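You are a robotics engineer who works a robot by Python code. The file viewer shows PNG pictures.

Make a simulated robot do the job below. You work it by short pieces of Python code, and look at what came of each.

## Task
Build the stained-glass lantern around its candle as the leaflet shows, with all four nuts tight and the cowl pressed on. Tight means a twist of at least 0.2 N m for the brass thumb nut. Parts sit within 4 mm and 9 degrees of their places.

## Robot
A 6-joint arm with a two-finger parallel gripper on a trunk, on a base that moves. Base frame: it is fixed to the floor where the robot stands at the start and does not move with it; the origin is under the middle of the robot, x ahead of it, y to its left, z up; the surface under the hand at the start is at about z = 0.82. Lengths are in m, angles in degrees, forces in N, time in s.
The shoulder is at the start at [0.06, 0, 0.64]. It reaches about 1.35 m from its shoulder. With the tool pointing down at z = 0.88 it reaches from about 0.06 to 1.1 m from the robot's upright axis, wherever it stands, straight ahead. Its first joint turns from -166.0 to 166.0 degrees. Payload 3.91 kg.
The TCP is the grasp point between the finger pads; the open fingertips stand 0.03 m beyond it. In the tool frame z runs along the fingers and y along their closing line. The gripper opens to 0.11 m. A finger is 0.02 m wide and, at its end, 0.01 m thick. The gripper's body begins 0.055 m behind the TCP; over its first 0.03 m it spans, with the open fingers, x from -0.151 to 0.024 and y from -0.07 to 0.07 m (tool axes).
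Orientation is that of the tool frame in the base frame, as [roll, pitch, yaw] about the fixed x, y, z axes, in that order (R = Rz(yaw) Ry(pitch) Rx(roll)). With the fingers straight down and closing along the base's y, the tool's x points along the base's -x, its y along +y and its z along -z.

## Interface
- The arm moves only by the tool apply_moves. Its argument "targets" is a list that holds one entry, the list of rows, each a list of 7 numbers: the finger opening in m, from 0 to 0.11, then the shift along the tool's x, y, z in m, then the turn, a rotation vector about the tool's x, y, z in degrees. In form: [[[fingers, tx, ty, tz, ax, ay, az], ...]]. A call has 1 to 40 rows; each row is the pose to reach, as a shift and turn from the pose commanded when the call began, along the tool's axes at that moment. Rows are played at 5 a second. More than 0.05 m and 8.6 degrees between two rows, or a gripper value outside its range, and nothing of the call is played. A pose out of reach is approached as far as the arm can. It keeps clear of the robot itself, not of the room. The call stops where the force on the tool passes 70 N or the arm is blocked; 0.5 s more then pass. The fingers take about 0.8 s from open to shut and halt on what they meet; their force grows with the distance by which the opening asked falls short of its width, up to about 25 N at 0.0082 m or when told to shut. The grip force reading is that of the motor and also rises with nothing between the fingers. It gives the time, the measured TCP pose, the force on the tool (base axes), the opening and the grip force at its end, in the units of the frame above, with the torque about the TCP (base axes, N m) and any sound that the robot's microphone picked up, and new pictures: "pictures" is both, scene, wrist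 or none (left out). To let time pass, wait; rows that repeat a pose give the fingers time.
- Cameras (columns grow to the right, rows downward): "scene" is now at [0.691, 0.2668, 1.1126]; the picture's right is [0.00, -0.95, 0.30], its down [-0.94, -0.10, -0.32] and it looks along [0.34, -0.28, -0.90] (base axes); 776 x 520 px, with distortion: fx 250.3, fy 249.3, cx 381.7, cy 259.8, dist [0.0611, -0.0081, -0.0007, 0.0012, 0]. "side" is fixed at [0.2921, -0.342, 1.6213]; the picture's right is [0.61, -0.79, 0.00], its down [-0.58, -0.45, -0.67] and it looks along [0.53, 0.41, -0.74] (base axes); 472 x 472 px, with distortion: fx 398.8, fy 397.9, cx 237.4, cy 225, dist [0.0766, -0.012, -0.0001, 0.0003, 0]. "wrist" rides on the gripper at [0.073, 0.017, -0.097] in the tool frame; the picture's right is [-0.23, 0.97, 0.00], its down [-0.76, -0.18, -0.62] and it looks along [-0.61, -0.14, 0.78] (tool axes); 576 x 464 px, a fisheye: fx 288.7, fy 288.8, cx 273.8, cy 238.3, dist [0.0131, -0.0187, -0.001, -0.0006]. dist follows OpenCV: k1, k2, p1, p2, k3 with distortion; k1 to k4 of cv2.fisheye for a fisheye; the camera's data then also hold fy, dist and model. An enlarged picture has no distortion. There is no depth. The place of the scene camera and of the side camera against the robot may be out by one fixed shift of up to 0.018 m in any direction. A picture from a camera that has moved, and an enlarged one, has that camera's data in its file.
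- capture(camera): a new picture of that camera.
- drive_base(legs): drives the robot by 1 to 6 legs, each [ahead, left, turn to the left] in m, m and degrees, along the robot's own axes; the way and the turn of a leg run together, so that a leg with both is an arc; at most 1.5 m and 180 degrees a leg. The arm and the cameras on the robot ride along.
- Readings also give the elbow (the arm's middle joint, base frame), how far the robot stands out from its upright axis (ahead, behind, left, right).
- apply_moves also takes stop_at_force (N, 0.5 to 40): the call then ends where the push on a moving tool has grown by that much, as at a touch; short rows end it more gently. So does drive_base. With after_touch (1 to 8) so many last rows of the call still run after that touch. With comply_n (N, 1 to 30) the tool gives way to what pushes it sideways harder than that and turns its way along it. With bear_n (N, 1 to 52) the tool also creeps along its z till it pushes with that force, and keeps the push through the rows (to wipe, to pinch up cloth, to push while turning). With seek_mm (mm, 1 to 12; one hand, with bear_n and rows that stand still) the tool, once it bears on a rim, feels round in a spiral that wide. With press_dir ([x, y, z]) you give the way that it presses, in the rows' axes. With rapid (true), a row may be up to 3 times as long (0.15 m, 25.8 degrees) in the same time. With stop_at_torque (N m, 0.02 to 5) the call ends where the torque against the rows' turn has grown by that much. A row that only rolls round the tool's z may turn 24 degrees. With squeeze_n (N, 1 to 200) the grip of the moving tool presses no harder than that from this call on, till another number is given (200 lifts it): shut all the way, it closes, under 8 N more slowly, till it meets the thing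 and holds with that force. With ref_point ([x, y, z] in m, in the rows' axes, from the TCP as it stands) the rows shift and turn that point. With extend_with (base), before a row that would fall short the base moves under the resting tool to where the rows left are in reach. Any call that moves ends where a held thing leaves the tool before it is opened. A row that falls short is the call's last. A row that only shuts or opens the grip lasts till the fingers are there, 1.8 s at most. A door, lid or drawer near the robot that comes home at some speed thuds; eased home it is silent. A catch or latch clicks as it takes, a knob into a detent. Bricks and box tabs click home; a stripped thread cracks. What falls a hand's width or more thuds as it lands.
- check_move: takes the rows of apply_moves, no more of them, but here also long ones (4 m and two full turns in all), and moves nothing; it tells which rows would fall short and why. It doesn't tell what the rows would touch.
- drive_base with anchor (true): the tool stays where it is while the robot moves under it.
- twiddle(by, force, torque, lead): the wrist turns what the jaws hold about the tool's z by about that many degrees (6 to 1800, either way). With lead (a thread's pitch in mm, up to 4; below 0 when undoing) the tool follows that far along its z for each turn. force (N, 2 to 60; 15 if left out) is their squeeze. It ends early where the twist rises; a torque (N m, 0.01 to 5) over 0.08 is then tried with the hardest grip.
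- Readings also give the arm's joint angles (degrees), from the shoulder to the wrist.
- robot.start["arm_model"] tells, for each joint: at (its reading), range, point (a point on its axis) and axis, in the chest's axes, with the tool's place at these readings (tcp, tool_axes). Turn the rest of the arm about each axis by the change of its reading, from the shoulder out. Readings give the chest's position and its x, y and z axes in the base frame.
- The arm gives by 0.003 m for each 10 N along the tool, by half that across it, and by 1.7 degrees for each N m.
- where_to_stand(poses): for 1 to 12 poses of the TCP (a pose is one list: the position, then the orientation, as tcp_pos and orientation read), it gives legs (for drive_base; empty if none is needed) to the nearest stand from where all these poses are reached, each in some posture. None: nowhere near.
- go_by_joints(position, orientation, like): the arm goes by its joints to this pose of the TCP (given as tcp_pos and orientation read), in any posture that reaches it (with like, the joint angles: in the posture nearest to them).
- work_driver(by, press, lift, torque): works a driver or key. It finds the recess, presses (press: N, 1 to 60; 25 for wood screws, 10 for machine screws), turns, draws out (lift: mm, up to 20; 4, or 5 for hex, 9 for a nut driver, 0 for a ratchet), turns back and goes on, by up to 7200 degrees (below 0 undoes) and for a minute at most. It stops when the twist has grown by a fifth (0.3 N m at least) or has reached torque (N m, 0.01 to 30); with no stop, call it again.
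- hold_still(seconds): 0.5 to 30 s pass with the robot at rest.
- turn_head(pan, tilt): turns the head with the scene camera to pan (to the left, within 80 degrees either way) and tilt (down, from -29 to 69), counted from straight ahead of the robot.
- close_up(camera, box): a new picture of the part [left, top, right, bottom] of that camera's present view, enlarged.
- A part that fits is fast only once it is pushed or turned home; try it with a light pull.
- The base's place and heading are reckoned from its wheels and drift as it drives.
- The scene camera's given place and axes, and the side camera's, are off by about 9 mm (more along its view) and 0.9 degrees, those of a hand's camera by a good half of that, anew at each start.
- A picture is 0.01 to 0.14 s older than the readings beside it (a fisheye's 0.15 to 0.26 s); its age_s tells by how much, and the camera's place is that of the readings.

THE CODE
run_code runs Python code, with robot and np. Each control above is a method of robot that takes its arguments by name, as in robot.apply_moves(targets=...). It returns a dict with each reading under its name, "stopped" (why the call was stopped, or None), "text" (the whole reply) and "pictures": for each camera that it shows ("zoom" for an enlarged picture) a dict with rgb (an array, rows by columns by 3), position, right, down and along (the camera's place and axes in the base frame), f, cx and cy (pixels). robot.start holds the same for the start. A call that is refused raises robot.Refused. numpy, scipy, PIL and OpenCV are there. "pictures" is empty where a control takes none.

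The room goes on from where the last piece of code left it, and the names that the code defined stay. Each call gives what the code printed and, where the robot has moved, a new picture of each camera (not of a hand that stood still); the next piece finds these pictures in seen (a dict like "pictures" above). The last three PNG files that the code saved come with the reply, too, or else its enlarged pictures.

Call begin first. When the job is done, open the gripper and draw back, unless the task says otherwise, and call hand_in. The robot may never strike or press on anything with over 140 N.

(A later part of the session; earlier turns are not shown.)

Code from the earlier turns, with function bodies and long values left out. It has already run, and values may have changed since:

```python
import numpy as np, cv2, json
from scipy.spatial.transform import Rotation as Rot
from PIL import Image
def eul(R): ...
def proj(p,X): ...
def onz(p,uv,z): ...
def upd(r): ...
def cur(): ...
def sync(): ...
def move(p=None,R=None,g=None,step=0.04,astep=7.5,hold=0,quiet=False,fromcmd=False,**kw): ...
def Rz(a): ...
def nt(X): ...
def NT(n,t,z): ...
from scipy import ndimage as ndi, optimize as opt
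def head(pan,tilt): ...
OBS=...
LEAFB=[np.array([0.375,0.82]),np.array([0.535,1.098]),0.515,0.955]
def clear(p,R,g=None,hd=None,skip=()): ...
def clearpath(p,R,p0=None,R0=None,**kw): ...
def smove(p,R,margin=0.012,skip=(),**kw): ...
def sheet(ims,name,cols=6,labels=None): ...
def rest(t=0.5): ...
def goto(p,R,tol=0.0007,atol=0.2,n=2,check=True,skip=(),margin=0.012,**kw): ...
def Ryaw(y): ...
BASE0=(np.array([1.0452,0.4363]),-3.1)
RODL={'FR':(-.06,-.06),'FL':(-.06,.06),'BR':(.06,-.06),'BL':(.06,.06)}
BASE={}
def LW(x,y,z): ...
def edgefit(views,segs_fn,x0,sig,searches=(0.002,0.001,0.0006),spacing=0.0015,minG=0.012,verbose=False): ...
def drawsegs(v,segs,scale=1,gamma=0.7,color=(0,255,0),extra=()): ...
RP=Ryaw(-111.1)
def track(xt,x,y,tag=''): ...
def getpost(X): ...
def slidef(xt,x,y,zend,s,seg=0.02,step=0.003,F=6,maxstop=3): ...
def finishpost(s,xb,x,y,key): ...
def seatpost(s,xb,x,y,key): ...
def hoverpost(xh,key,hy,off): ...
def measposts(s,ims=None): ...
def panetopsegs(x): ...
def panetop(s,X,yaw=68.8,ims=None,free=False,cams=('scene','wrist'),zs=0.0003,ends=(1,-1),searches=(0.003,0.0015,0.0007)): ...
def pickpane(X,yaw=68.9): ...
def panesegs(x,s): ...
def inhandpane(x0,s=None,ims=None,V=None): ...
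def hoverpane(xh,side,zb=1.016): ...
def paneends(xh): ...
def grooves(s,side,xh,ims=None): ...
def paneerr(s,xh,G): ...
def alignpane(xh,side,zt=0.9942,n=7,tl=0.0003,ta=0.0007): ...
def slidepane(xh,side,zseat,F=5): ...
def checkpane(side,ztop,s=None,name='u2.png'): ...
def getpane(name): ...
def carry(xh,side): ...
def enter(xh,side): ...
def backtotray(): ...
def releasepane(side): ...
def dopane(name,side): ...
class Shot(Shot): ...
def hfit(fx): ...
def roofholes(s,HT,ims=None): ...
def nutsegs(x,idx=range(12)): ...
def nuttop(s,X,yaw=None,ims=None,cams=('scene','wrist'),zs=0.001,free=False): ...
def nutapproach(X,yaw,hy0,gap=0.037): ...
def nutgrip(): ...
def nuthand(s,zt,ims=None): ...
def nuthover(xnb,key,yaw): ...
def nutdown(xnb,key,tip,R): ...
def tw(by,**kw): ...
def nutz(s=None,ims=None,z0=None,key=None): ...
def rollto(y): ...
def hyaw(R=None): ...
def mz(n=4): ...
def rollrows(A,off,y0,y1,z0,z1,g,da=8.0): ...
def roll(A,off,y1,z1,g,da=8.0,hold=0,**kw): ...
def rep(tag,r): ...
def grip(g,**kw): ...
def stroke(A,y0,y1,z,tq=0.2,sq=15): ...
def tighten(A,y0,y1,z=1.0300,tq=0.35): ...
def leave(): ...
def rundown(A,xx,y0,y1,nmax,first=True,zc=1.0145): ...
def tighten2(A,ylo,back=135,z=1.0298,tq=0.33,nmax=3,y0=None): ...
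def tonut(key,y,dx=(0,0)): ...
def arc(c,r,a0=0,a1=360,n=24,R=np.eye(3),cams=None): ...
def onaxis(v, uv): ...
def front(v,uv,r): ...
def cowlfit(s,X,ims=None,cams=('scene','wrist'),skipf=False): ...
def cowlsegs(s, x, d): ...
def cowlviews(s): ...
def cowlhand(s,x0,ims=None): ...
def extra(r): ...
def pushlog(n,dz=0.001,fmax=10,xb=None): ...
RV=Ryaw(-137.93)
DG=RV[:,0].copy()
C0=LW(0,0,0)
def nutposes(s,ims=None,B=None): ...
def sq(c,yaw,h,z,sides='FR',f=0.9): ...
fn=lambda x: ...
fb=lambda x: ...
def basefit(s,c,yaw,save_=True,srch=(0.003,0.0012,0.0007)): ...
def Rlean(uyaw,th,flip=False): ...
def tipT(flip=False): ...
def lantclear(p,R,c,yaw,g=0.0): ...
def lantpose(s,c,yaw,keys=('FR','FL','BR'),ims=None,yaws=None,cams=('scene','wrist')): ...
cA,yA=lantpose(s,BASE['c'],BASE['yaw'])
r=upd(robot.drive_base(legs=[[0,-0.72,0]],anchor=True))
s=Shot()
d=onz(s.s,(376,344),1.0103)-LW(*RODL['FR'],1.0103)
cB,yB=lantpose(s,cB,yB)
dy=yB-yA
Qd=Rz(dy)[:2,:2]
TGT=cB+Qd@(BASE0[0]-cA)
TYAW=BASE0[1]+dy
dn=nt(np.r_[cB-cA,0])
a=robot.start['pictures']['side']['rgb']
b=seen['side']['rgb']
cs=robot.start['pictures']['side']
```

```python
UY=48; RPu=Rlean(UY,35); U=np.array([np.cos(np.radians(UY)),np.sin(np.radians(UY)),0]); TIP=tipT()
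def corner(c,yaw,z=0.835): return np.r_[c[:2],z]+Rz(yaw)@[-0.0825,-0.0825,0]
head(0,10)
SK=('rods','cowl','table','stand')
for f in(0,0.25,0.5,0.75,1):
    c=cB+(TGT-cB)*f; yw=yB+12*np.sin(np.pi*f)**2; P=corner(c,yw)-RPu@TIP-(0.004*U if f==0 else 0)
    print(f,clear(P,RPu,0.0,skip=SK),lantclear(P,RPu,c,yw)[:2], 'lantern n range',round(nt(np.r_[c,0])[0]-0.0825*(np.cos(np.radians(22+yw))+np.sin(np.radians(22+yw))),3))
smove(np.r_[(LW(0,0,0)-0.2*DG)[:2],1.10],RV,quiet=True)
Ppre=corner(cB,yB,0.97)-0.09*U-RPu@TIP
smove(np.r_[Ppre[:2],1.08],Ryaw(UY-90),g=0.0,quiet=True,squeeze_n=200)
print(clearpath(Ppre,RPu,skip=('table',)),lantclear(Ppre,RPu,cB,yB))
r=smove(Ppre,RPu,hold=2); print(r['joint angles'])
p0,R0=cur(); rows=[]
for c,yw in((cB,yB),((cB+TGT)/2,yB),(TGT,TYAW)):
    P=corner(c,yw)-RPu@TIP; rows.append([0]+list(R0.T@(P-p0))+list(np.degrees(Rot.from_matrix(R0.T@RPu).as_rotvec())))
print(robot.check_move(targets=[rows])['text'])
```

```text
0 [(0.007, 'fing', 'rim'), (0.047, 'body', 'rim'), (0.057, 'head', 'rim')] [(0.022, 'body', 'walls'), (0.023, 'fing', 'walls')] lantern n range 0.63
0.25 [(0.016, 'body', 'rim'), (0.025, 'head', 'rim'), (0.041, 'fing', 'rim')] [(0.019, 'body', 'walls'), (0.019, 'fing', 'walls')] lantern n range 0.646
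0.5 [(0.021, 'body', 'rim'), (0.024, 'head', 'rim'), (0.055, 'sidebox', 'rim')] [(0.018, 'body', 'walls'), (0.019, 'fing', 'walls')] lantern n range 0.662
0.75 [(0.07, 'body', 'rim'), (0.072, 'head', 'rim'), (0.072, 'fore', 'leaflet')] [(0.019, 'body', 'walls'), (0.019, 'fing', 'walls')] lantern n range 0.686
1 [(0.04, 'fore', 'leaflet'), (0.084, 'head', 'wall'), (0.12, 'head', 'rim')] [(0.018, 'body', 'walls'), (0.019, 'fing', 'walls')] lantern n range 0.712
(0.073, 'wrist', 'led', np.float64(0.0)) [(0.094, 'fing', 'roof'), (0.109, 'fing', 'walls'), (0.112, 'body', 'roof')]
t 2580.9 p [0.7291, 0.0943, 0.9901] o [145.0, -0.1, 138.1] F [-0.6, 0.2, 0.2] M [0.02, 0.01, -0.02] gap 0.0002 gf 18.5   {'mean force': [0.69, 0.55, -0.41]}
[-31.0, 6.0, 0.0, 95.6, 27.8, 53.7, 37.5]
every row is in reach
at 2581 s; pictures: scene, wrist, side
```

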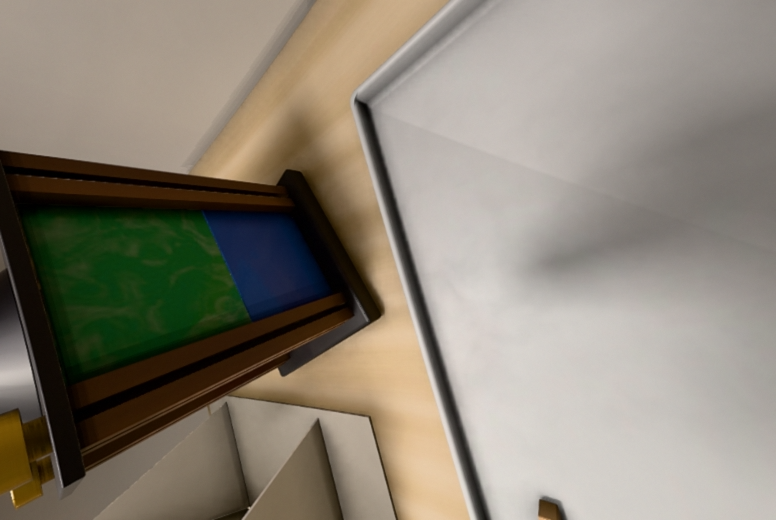

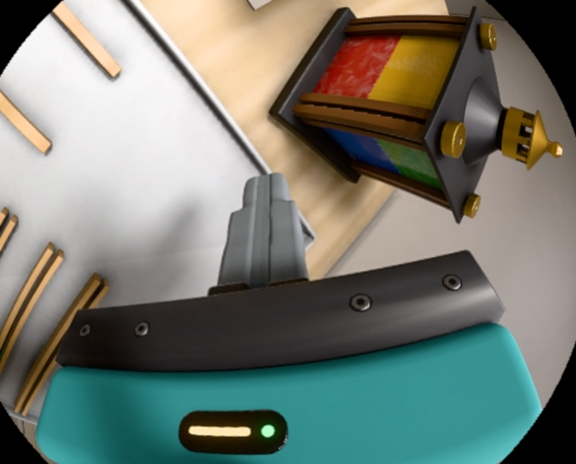

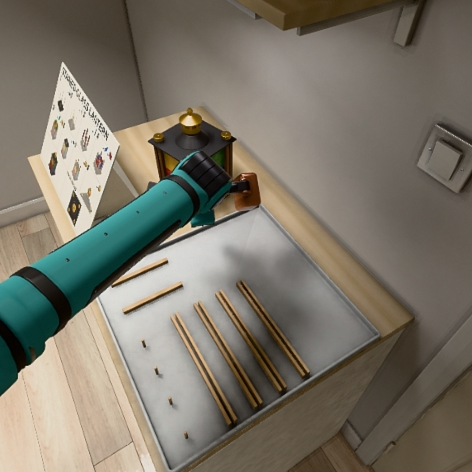

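```python
P1=corner(cB,yB,0.875)-0.012*U-RPu@TIP
print(clearpath(P1,RPu,skip=SK),lantclear(P1,RPu,cB,yB))
r=move(corner(cB,yB,0.89)-0.03*U-RPu@TIP,RPu,step=0.015,stop_at_force=4,quiet=True); assert not r['stopped']
r=move(P1,RPu,step=0.005,stop_at_force=3,hold=2); assert not r['stopped']
s=Shot()
def baseviews(s,c,yw): 
    K=corner(c,yw,0.83); return [v for v in(s.zoom('wrist',K+Rz(yw)@[0,0.035,0],230),s.zoom('scene',K+Rz(yw)@[0.06,0,0],420)) if v is not None]
V=baseviews(s,cB,yB)
sheet([drawsegs(v,sq(cB,yB,0.0825,0.84)+sq(cB,yB,0.0825,0.82)) for v in V],'s.png'); print(s.world(TIP),corner(cB,yB))
```

```text
(0.02, 'fing', 'rim', np.float64(1.0)) [(0.017, 'body', 'roof'), (0.03, 'body', 'walls'), (0.031, 'fing', 'walls')]
t 2587.0 p [0.78, 0.1501, 0.8933] o [145.0, 0.3, 137.6] F [0.6, -0.2, -0.9] M [-0.02, 0.02, -0.03] gap 0.0002 gf 18.5   {'mean force': [0.08, -0.28, -0.11]}
[0.7982 0.169  0.8748] [0.8075 0.179  0.835 ]
at 2588 s; pictures: scene, wrist, side, s.png
```

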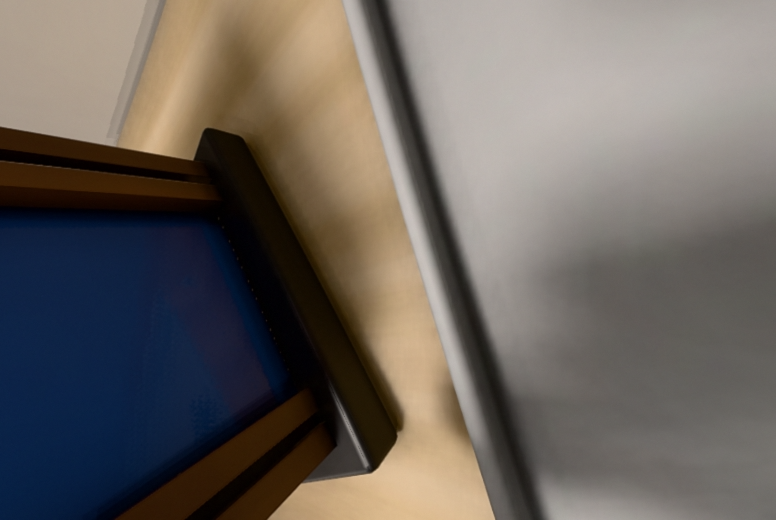

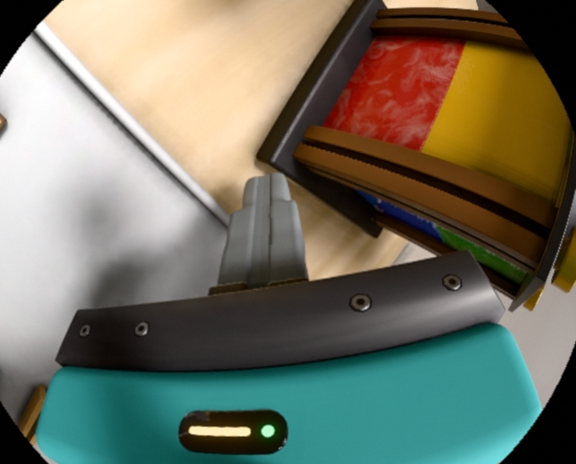

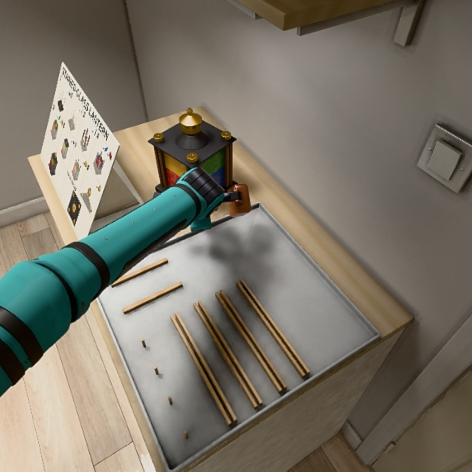

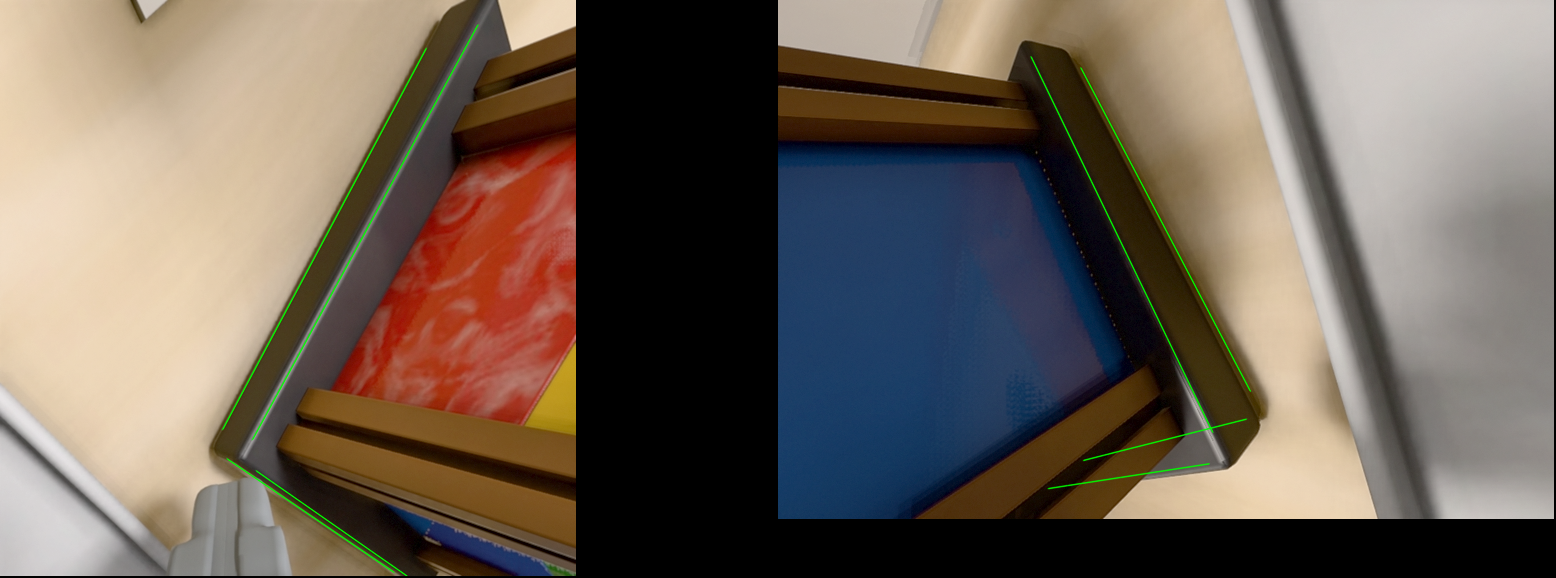

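```python
P2=corner(cB,yB,0.826)-0.009*U-RPu@TIP
r=move(corner(cB,yB,0.845)-0.009*U-RPu@TIP,RPu,step=0.003,stop_at_force=2.5,hold=1); assert not r['stopped']
r=move(P2,RPu,step=0.0008,stop_at_force=2.0,hold=1); s=Shot(); print('tip edge',s.world(TIP),'low corner',s.world([0,-0.01,0.03]))
ZT=cur()[0][2]; print(rest(1)['mean force'])
```

```text
t 2590.0 p [0.7852, 0.1544, 0.8648] o [145.1, -0.2, 138.1] F [0.3, -0.8, 0.9] M [0.01, 0.03, 0.02] gap 0.0002 gf 19.2   {}
t 2594.6 p [0.7847, 0.1524, 0.8499] o [145.1, -0.2, 138.1] F [0.0, -0.8, -0.3] M [0.0, -0.02, -0.01] gap 0.0002 gf 19.1 STOP: stopped in row 21: the force on the tool changed by as much as was asked; the commanded pose now lies on the row's line, as far along as the tool got {}
tip edge [0.8025 0.1715 0.8318] low corner [0.7915 0.1593 0.8203]
[0.09, 0.2, 0.01]
at 2596 s; pictures: scene, wrist, side
```

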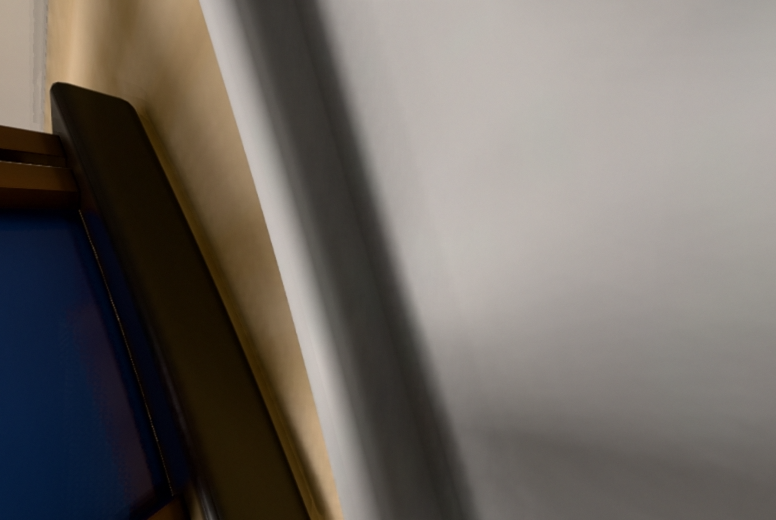

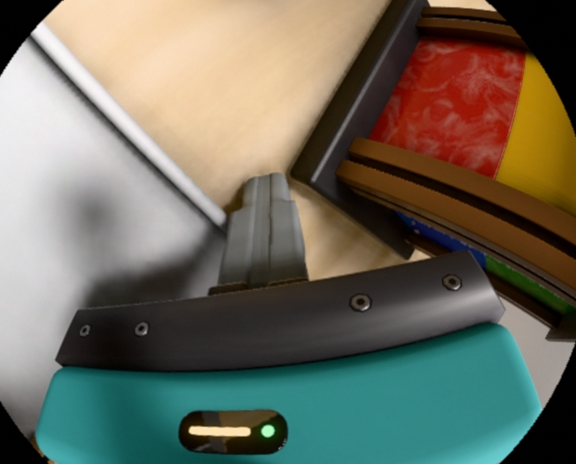

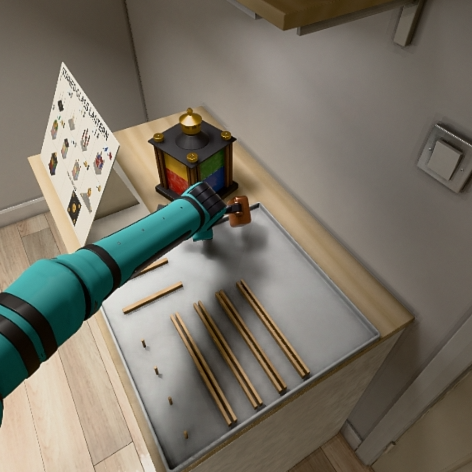

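```python
p,R=cur(); r=move(np.r_[p[:2],0.853],RPu,step=0.002,hold=2)
p,R=cur(); r=move(np.r_[(p+0.012*U)[:2],0.853],RPu,step=0.0008,stop_at_force=3.0,hold=1)
s=Shot(); d=s.world(TIP)-corner(cB,yB); print('tip rel corner along',d@U,'side',d@np.cross([0,0,1],U),d[2])
def bsegs(x,h):
    return [a+(('wrist',),) for a in sq(x[:2],x[2],h[0],0.8215,'F',0.85)]+[a+(('scene',),) for a in sq(x[:2],x[2],h[1],0.8215,'R',0.85)]+[a+(('wrist',),) for a in sq(x[:2],x[2],h[2],0.8215,'R',0.85)]
V=baseviews(s,cB,yB)
h,e,M,r_=edgefit(V,lambda h:bsegs(np.r_[cB,yB],h),[0.0845,0.0845,0.0845],[.003]*3,(0.002,0.001,0.0006)); print(h,e*1000,len(M)); HB=h
def btrack(c,yw,sv=True):
    s=Shot(); V=baseviews(s,c,yw); best=None
    for dyw in(0,-1.2,1.2):
        c_=(corner(c,yw)-(corner(c,yw+dyw)-np.r_[c,0.835])-0)[:2]
        x,e,M,r_=edgefit(V,lambda x:bsegs(x,HB),np.r_[c_,yw+dyw],[.004,.004,3],(0.003,0.0012,0.0006)); sc_=np.sum(np.abs(r_)<0.00025)
        if best is None or sc_>best[0]: best=(sc_,x,e,len(M))
    sc_,x,e,n=best
    if sv: sheet([drawsegs(v,bsegs(x,HB)) for v in V],'s.png')
    d=s.world(TIP)-corner(x[:2],x[2])
    print('base',x.round(4),'e %.2f'%(e*1000),n,sc_,'| tip along %.1f side %.1f z %.4f'%(d@U*1000,d@np.cross([0,0,1],U)*1000,s.world(TIP)[2])); return x,s
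x,s=btrack(cB,yB)
```

```text
t 2597.0 p [0.7863, 0.1524, 0.8534] o [144.7, 0.2, 138.2] F [0.3, 0.7, 0.5] M [0.0, 0.01, 0.01] gap 0.0002 gf 19.0   {'mean force': [-0.01, -0.38, 0.01]}
t 2600.0 p [0.7894, 0.1576, 0.8532] o [144.7, 0.3, 138.2] F [0.1, -1.2, 0.6] M [-0.02, 0.0, -0.03] gap 0.0002 gf 18.4 STOP: stopped in row 12: the force on the tool changed by as much as was asked; the commanded pose now lies on the row's line, as far along as the tool got {}
tip rel corner along -0.0026489932175854337 side -0.00031979016694142826 -0.0007704623248060427
[0.0853 0.0847 0.084 ] 0.055765829979489236 241
base [ 0.8956  0.2561 -3.947 ] e 0.08 212 173 | tip along -3.1 side -0.5 z 0.8341
at 2601 s; pictures: scene, wrist, side, s.png
```

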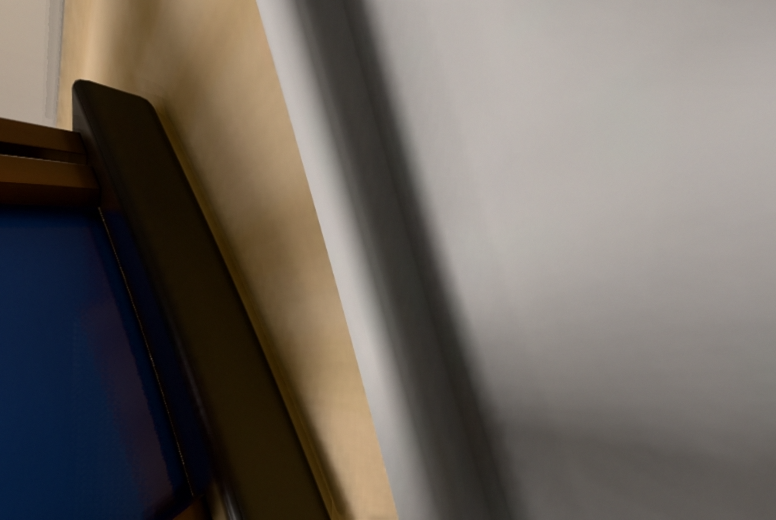

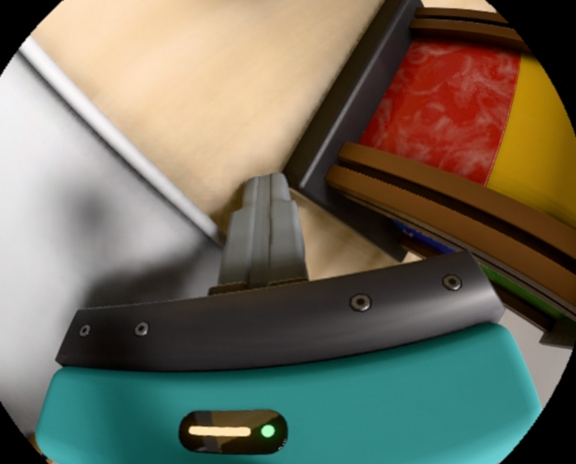

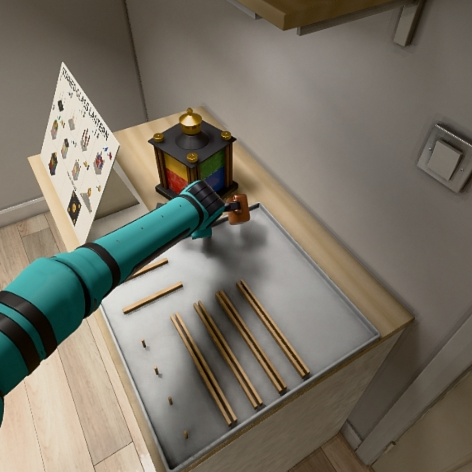

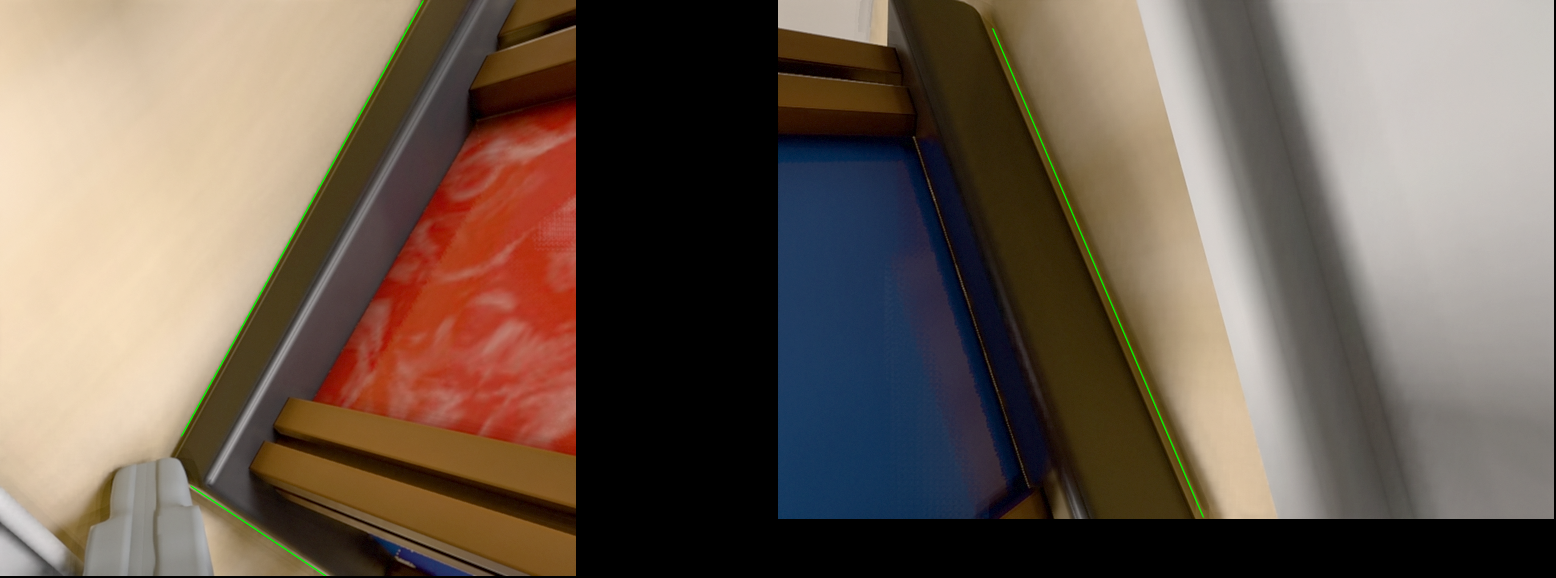

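```python
def relmove(d,n,hold=2,rv=(0,0,0),**kw):
    R=cur()[1]; dt=R.T@np.array(d); rt=R.T@np.array(rv,float)
    rows=[[0.0,*(dt*i/n),*(rt*i/n)] for i in range(1,n+1)]; rows+=[rows[-1]]*hold
    return upd(robot.apply_moves(targets=[rows],**kw))
def dirv(a): return np.array([np.cos(np.radians(a)),np.sin(np.radians(a)),0])
pa=cur()[0].copy(); xa=x.copy()
for i in range(10):
    r=relmove(dirv(36)*0.0015,2); F=np.array(r['mean force'])
    print(i,'hand',((cur()[0]-pa)*1000).round(1),'F',F,'|F| %.1f'%np.linalg.norm(F),r['finger_gap'],extra(r))
    if np.linalg.norm(F)>32 or r['stopped']: break
x,s=btrack(xa[:2]+(cur()[0]-pa)[:2]*0.8,xa[2])
```

```text
0 hand [0.2 0.2 0.1] F [-3.85 -1.15 -0.64] |F| 4.1 0.0002 []
1 hand [0.5 0.3 0.3] F [-11.59  -2.93  -1.27] |F| 12.0 0.0002 []
2 hand [1.  0.1 0. ] F [-15.36  -6.1   -1.5 ] |F| 16.6 0.0002 []
3 hand [ 3.6 -0.1  0.7] F [-16.32  -9.86  -1.88] |F| 19.2 0.0002 []
4 hand [3.8 0.7 0.5] F [-15.63 -10.37  -1.8 ] |F| 18.8 0.0002 []
5 hand [4.8 0.6 0.9] F [-15.76 -12.01  -1.43] |F| 19.9 0.0002 []
6 hand [4.9 1.6 2.5] F [-14.95 -12.17  -1.37] |F| 19.3 0.0002 []
7 hand [5.8 1.9 1.1] F [-15.82 -12.55  -0.42] |F| 20.2 0.0002 []
8 hand [7.4 1.9 1.2] F [-17.2  -13.38   0.65] |F| 21.8 0.0002 []
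9 hand [9.7 4.6 1. ] F [-15.45 -13.25   1.54] |F| 20.4 0.0002 []
base [ 0.9028  0.2575 -3.0869] e 0.07 242 214 | tip along 0.3 side 1.8 z 0.8347
at 2611 s; pictures: scene, wrist, side, s.png
```

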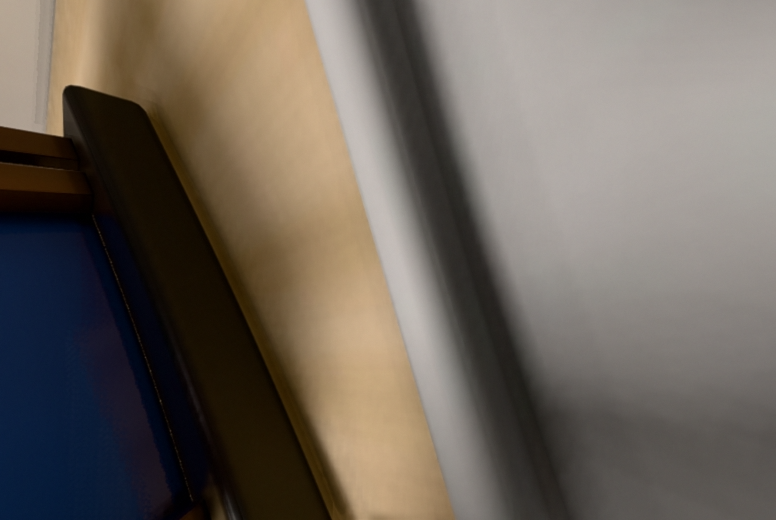

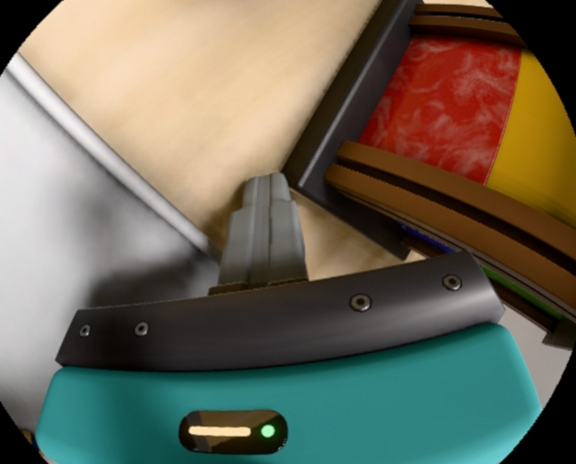

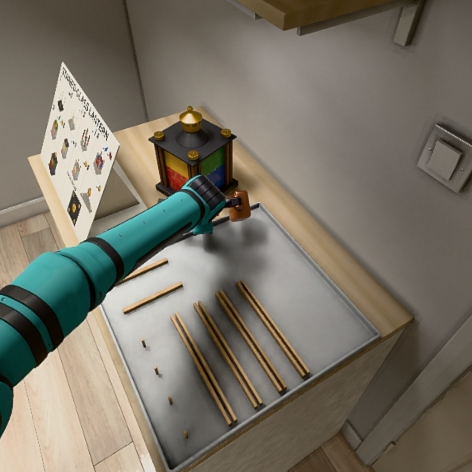

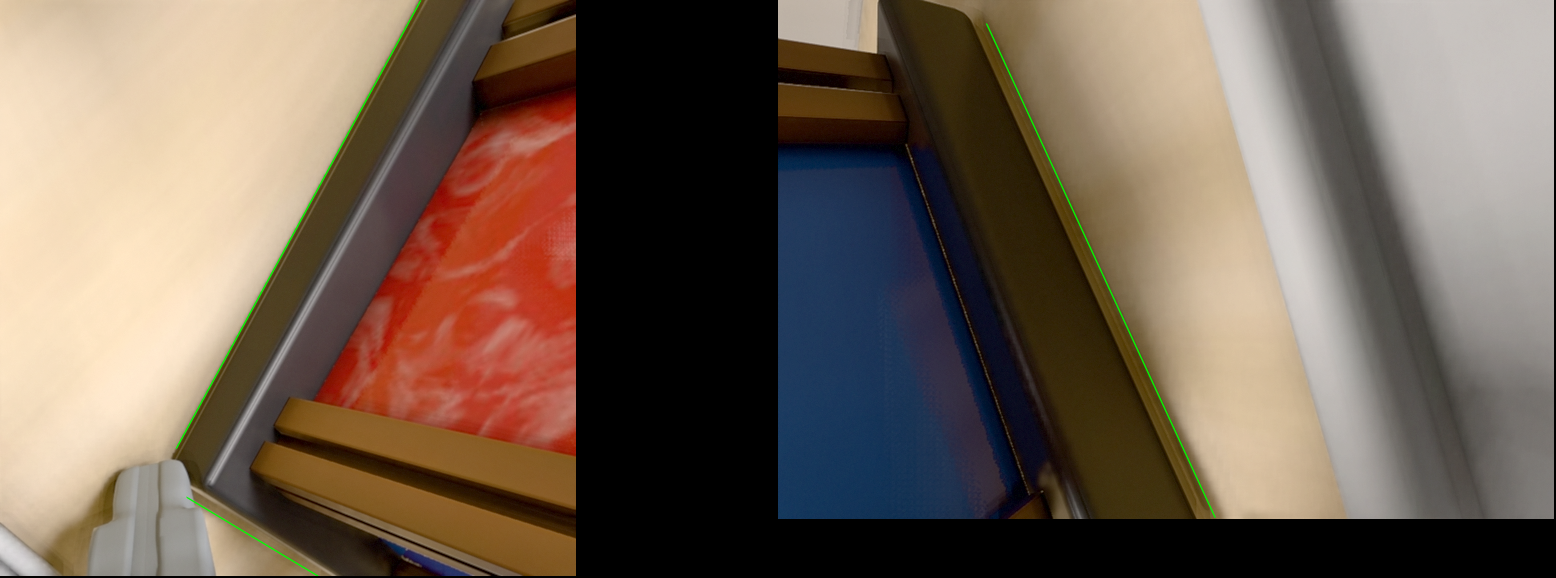

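```python
SD=np.cross([0,0,1],U)
def btrack2(yw,sv=True):
    s=Shot(); K=s.world(TIP)+0.0028*U+0.0004*SD; cf=lambda y_:(K-Rz(y_)@[-0.0825,-0.0825,0])[:2]
    V=baseviews(s,cf(yw),yw); best=None
    for dyw in(0,-0.8,0.8,-1.6,1.6):
        x,e,M,r_=edgefit(V,lambda x:bsegs(x,HB),np.r_[cf(yw+dyw),yw+dyw],[.002,.002,2],(0.0012,0.0006)); sc_=np.sum(np.abs(r_)<0.00025)
        if best is None or sc_>best[0]: best=(sc_,x,e,len(M))
    sc_,x,e,n=best
    if sv: sheet([drawsegs(v,bsegs(x,HB)) for v in V],'s.png')
    d=s.world(TIP)-corner(x[:2],x[2])
    print('  base',x.round(4),'e %.2f'%(e*1000),n,sc_,'| tip along %.1f side %.1f z %.4f'%(d@U*1000,d@SD*1000,s.world(TIP)[2]),'| to go',((TGT-x[:2])*1000).round(1)); return x,s,d
LL=0.18
def simpush(x,phis,ds):
    K=corner(x[:2],x[2])[:2]; yw=x[2]
    for ph in phis:
        for _ in range(2):
            K=K+dirv(yw+45+ph)[:2]*ds/2; yw-=np.degrees(np.sin(np.radians(ph))*ds/2/LL)
    return np.r_[K-(Rz(yw)@[-0.0825,-0.0825,0])[:2],yw]
def planpush(x,lim=24):
    D=np.linalg.norm(TGT-x[:2]); n=max(1,int(round(D/0.02)))
    def res(u):
        e=simpush(x,u[1:],u[0]/n); return np.r_[(e[:2]-TGT)/0.001,(e[2]-TYAW)/1.5,u[1:]/25]
    u=opt.least_squares(res,np.r_[D,np.zeros(n)],bounds=(np.r_[0,-lim*np.ones(n)],np.r_[1,lim*np.ones(n)]),x_scale=np.r_[0.01,np.ones(n)*5]).x
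    return u[0]/n,u[1:],simpush(x,u[1:],u[0]/n)
x,s,d=btrack2(-3.1); ds,ph,e_=planpush(x); print(ds,ph.round(0),e_,TGT,TYAW)
def pushstep(x):
    ds,ph,e_=planpush(x); a=x[2]+45+ph[0]; dz=np.clip(0.8345-Shot().world(TIP)[2],-0.001,0.001)*0.7
    v=dirv(a)*ds+[0,0,dz]; pn=cur()[0]+v; xn_=simpush(x,ph[:1],ds)
    c1_=clear(pn,cur()[1],0.0,skip=SK)[0]; c2_=lantclear(pn,cur()[1],xn_[:2],xn_[2])[0]; assert c1_[0]>0.01 and c2_[0]>0.008,(c1_,c2_)
    r=relmove(v,10,stop_at_force=18); F=np.array(r.get('mean force',r['wrist_force']))
    print('push phi %.0f ds %.0f'%(ph[0],ds*1000),'F',F,'|F| %.1f'%np.linalg.norm(F),extra(r),c1_,c2_)
    x,s,d=btrack2(xn_[2]); return x,d,r,F
for i in range(2):
    x,d,r,F=pushstep(x)
    if r['stopped'] or abs(d@SD)>0.004 or np.linalg.norm(F)>28: break
```

```text
base [ 0.903   0.2616 -3.1035] e 0.06 242 177 | tip along -2.9 side -0.8 z 0.8347 | to go [150.4 167.7]
0.02145217354175535 [-24. -22. -17. -11.  -5.   0.   6.  12.  17.  22.  24.] [ 1.0536  0.4292 -3.3346] [1.0534 0.4293] -3.691803928110321
push phi -24 ds 21 F [-0.1 -2.2  0.4] |F| 2.2 ["stopped in row 5: the force on the tool changed by as much as was asked; the commanded pose now lies on the row's line, as far along as the tool got"] (0.017, 'fing', 'rim') (0.02, 'body', 'walls')
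  base [ 0.9054  0.2706 -1.6888] e 0.04 163 120 | tip along -3.5 side -4.1 z 0.8345 | to go [148.  158.8]
at 2614 s; pictures: scene, wrist, side, s.png
```

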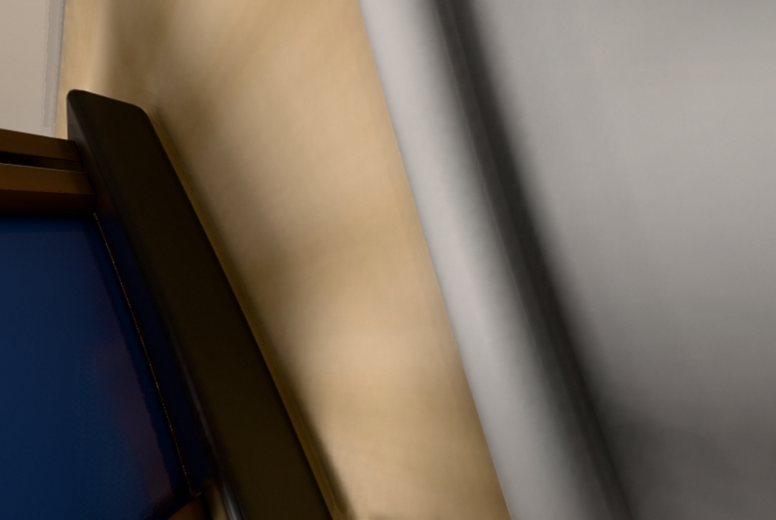

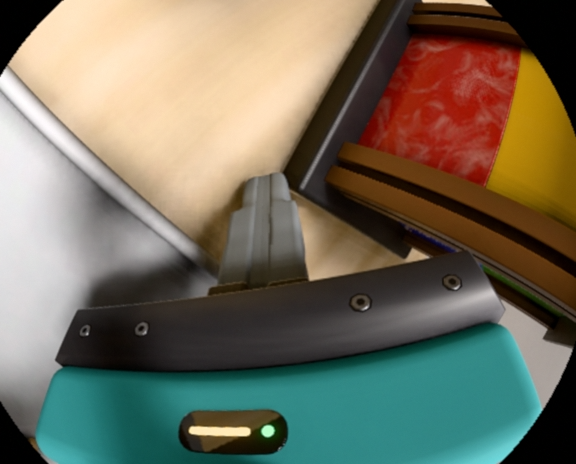

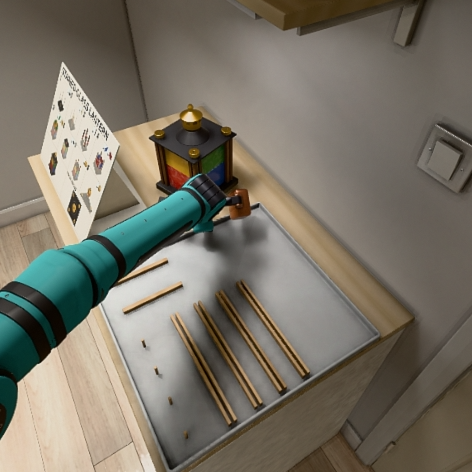

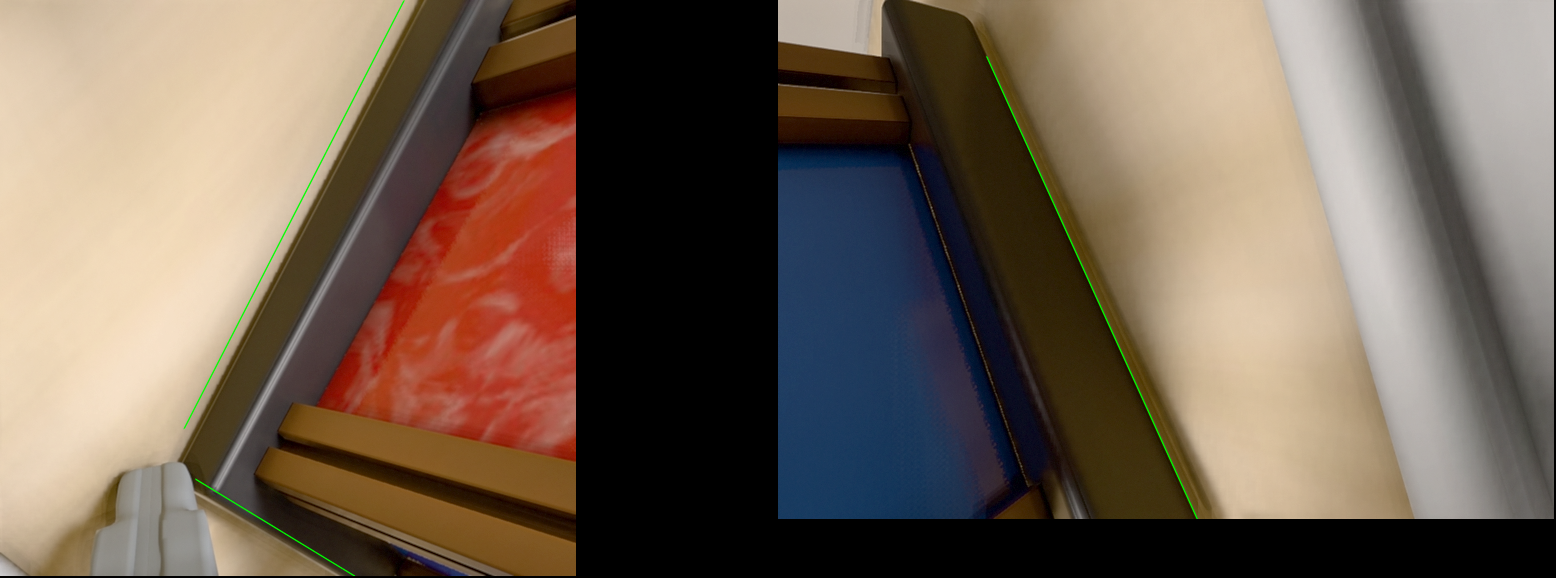

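```python
def btrack3(ya,yb,sv=True):
    s=Shot(); K=s.world(TIP)+0.0028*U+0.0004*SD; cf=lambda y_:(K-Rz(y_)@[-0.0825,-0.0825,0])[:2]
    V=baseviews(s,cf((ya+yb)/2),(ya+yb)/2); best=None
    for yw in np.arange(min(ya,yb)-1.6,max(ya,yb)+1.7,0.7):
        x,e,M,r_=edgefit(V,lambda x:bsegs(x,HB),np.r_[cf(yw),yw],[.002,.002,2],(0.0012,0.0006))
        if len(M)<10: continue
        sc_=np.sum((np.abs(r_)<0.00025)*np.where(M[:,0]==0,2,1)*M[:,8])
        if best is None or sc_>best[0]: best=(sc_,x,e,len(M))
    sc_,x,e,n=best
    if sv: sheet([drawsegs(v,bsegs(x,HB)) for v in V],'s.png')
    d=s.world(TIP)-corner(x[:2],x[2])
    print('  base',x.round(4),'e %.2f'%(e*1000),n,int(sc_),'| tip along %.1f side %.1f z %.4f'%(d@U*1000,d@SD*1000,s.world(TIP)[2]),'| to go',((TGT-x[:2])*1000).round(1)); return x,s,d
def pushstep(x):
    ds,ph,e_=planpush(x); a=x[2]+45+ph[0]; dz=np.clip(0.8345-Shot().world(TIP)[2],-0.001,0.001)*0.7
    v=dirv(a)*ds+[0,0,dz]; pn=cur()[0]+v; xn_=simpush(x,ph[:1],ds)
    c1_=clear(pn,cur()[1],0.0,skip=SK)[0]; c2_=lantclear(pn,cur()[1],xn_[:2],xn_[2])[0]; assert c1_[0]>0.01 and c2_[0]>0.008,(c1_,c2_)
    Fs=[]; ex=[]
    for j in range(5):
        r=relmove(v/5,4,hold=0); F=np.array(r['wrist_force']); Fs.append(round(np.linalg.norm(F),1)); ex+=extra(r)
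        if r['stopped'] or Fs[-1]>34: break
    print('push phi %.0f ds %.0f'%(ph[0],ds*1000),'F',F,Fs,ex,c1_,c2_)
    x,s,d=btrack3(x[2],xn_[2]); return x,d,r,F
x,s,d=btrack3(-3.1,-2)
for i in range(2):
    x,d,r,F=pushstep(x)
    if r['stopped'] or abs(d@SD)>0.004 or np.linalg.norm(F)>32: break
```

```text
base [ 0.9095  0.2668 -1.9451] e 0.06 251 315 | tip along -3.5 side 1.2 z 0.8346 | to go [144.  162.5]
push phi -24 ds 21 F [-16.5 -12.4   1.8] [np.float64(11.4), np.float64(20.1), np.float64(21.9), np.float64(20.0), np.float64(20.7)] [] (0.019, 'fing', 'rim') (0.022, 'body', 'walls')
  base [0.9202 0.274  0.8972] e 0.08 257 362 | tip along -3.0 side 1.2 z 0.8356 | to go [133.2 155.3]
push phi -16 ds 21 F [-18.  -16.7   2. ] [np.float64(19.8), np.float64(25.2), np.float64(23.6), np.float64(24.6), np.float64(24.6)] [] (0.024, 'body', 'rim') (0.02, 'body', 'walls')
  base [0.9348 0.2862 2.9512] e 0.12 263 358 | tip along -2.6 side 1.5 z 0.8361 | to go [118.6 143.1]
at 2627 s; pictures: scene, wrist, side, s.png
```

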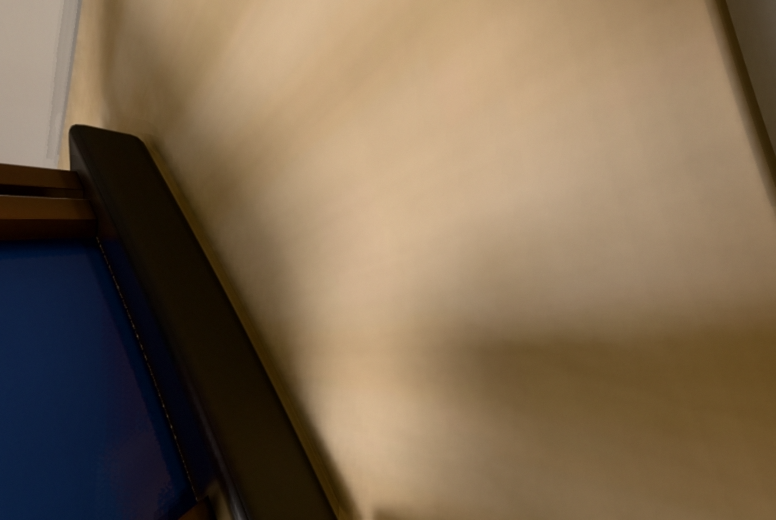

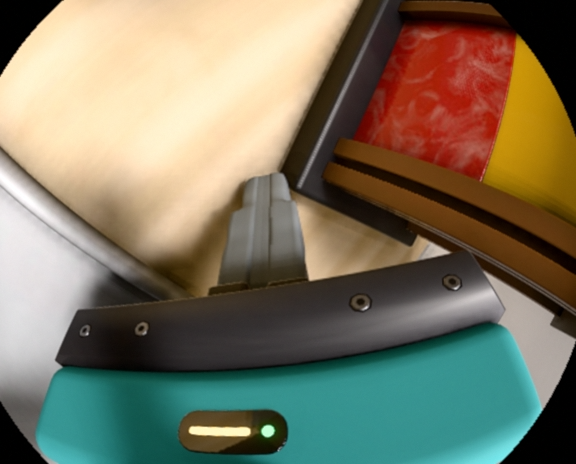

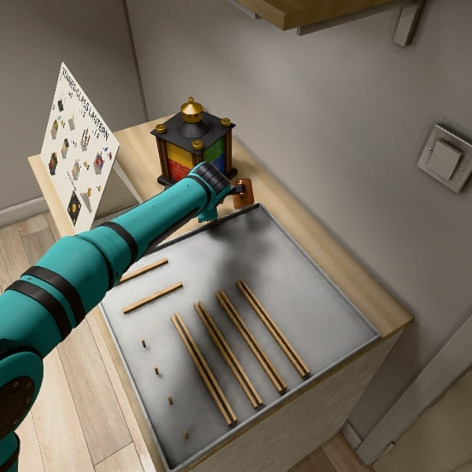

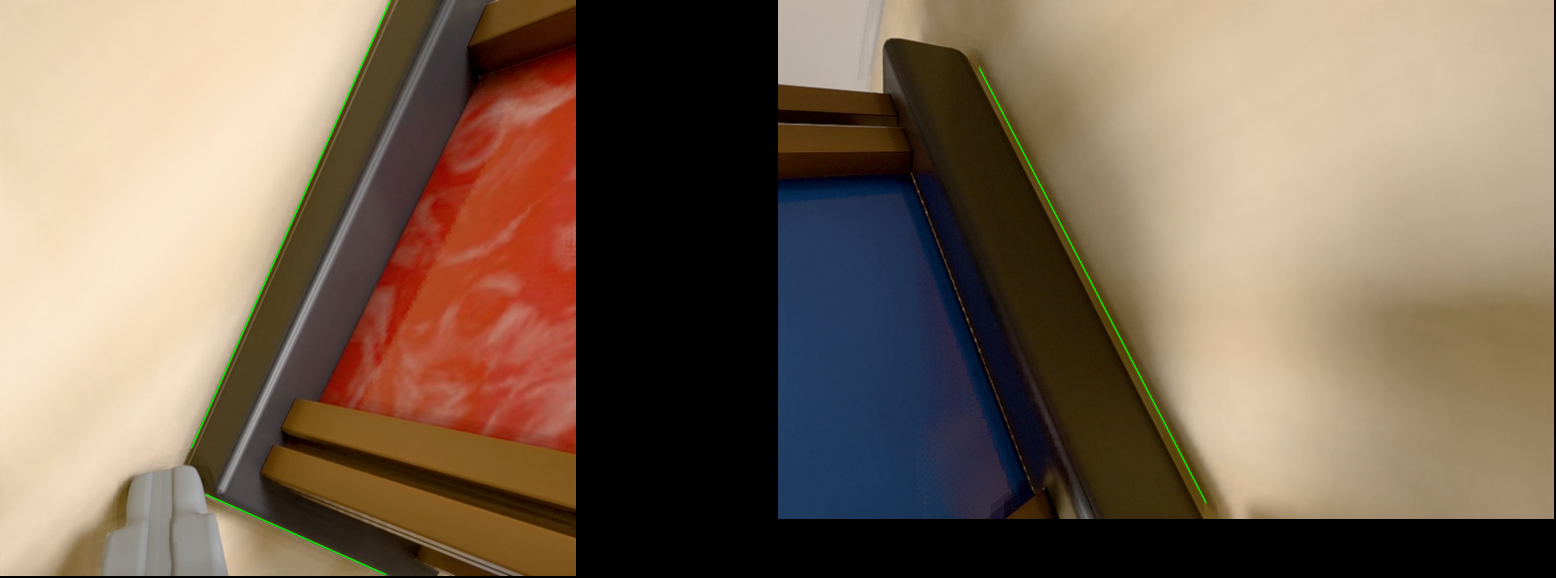

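```python
for i in range(5):
    x,d,r,F=pushstep(x)
    if r['stopped'] or abs(d@SD)>0.004 or np.linalg.norm(F)>32 or not 0.8315<Shot().world(TIP)[2]<0.8375: break
print(eul(cur()[1]),eul(RPu))
```

```text
push phi -10 ds 21 F [-13.8 -13.9   4.1] [np.float64(22.4), np.float64(23.6), np.float64(25.5), np.float64(23.0), np.float64(20.0)] [] (0.017, 'body', 'rim') (0.02, 'body', 'walls')
  base [0.9494 0.3011 4.6164] e 0.08 227 366 | tip along -2.3 side 1.7 z 0.8365 | to go [104.  128.2]
push phi -3 ds 21 F [-24.8 -22.8  12. ] [np.float64(25.6), np.float64(35.8)] [] (0.018, 'body', 'rim') (0.02, 'body', 'walls')
  base [0.9551 0.3078 4.7096] e 0.08 230 263 | tip along -3.3 side -0.1 z 0.8365 | to go [ 98.4 121.5]
[145.6  -0.1 138. ] [145.  -0. 138.]
at 2637 s; pictures: scene, wrist, side, s.png
```

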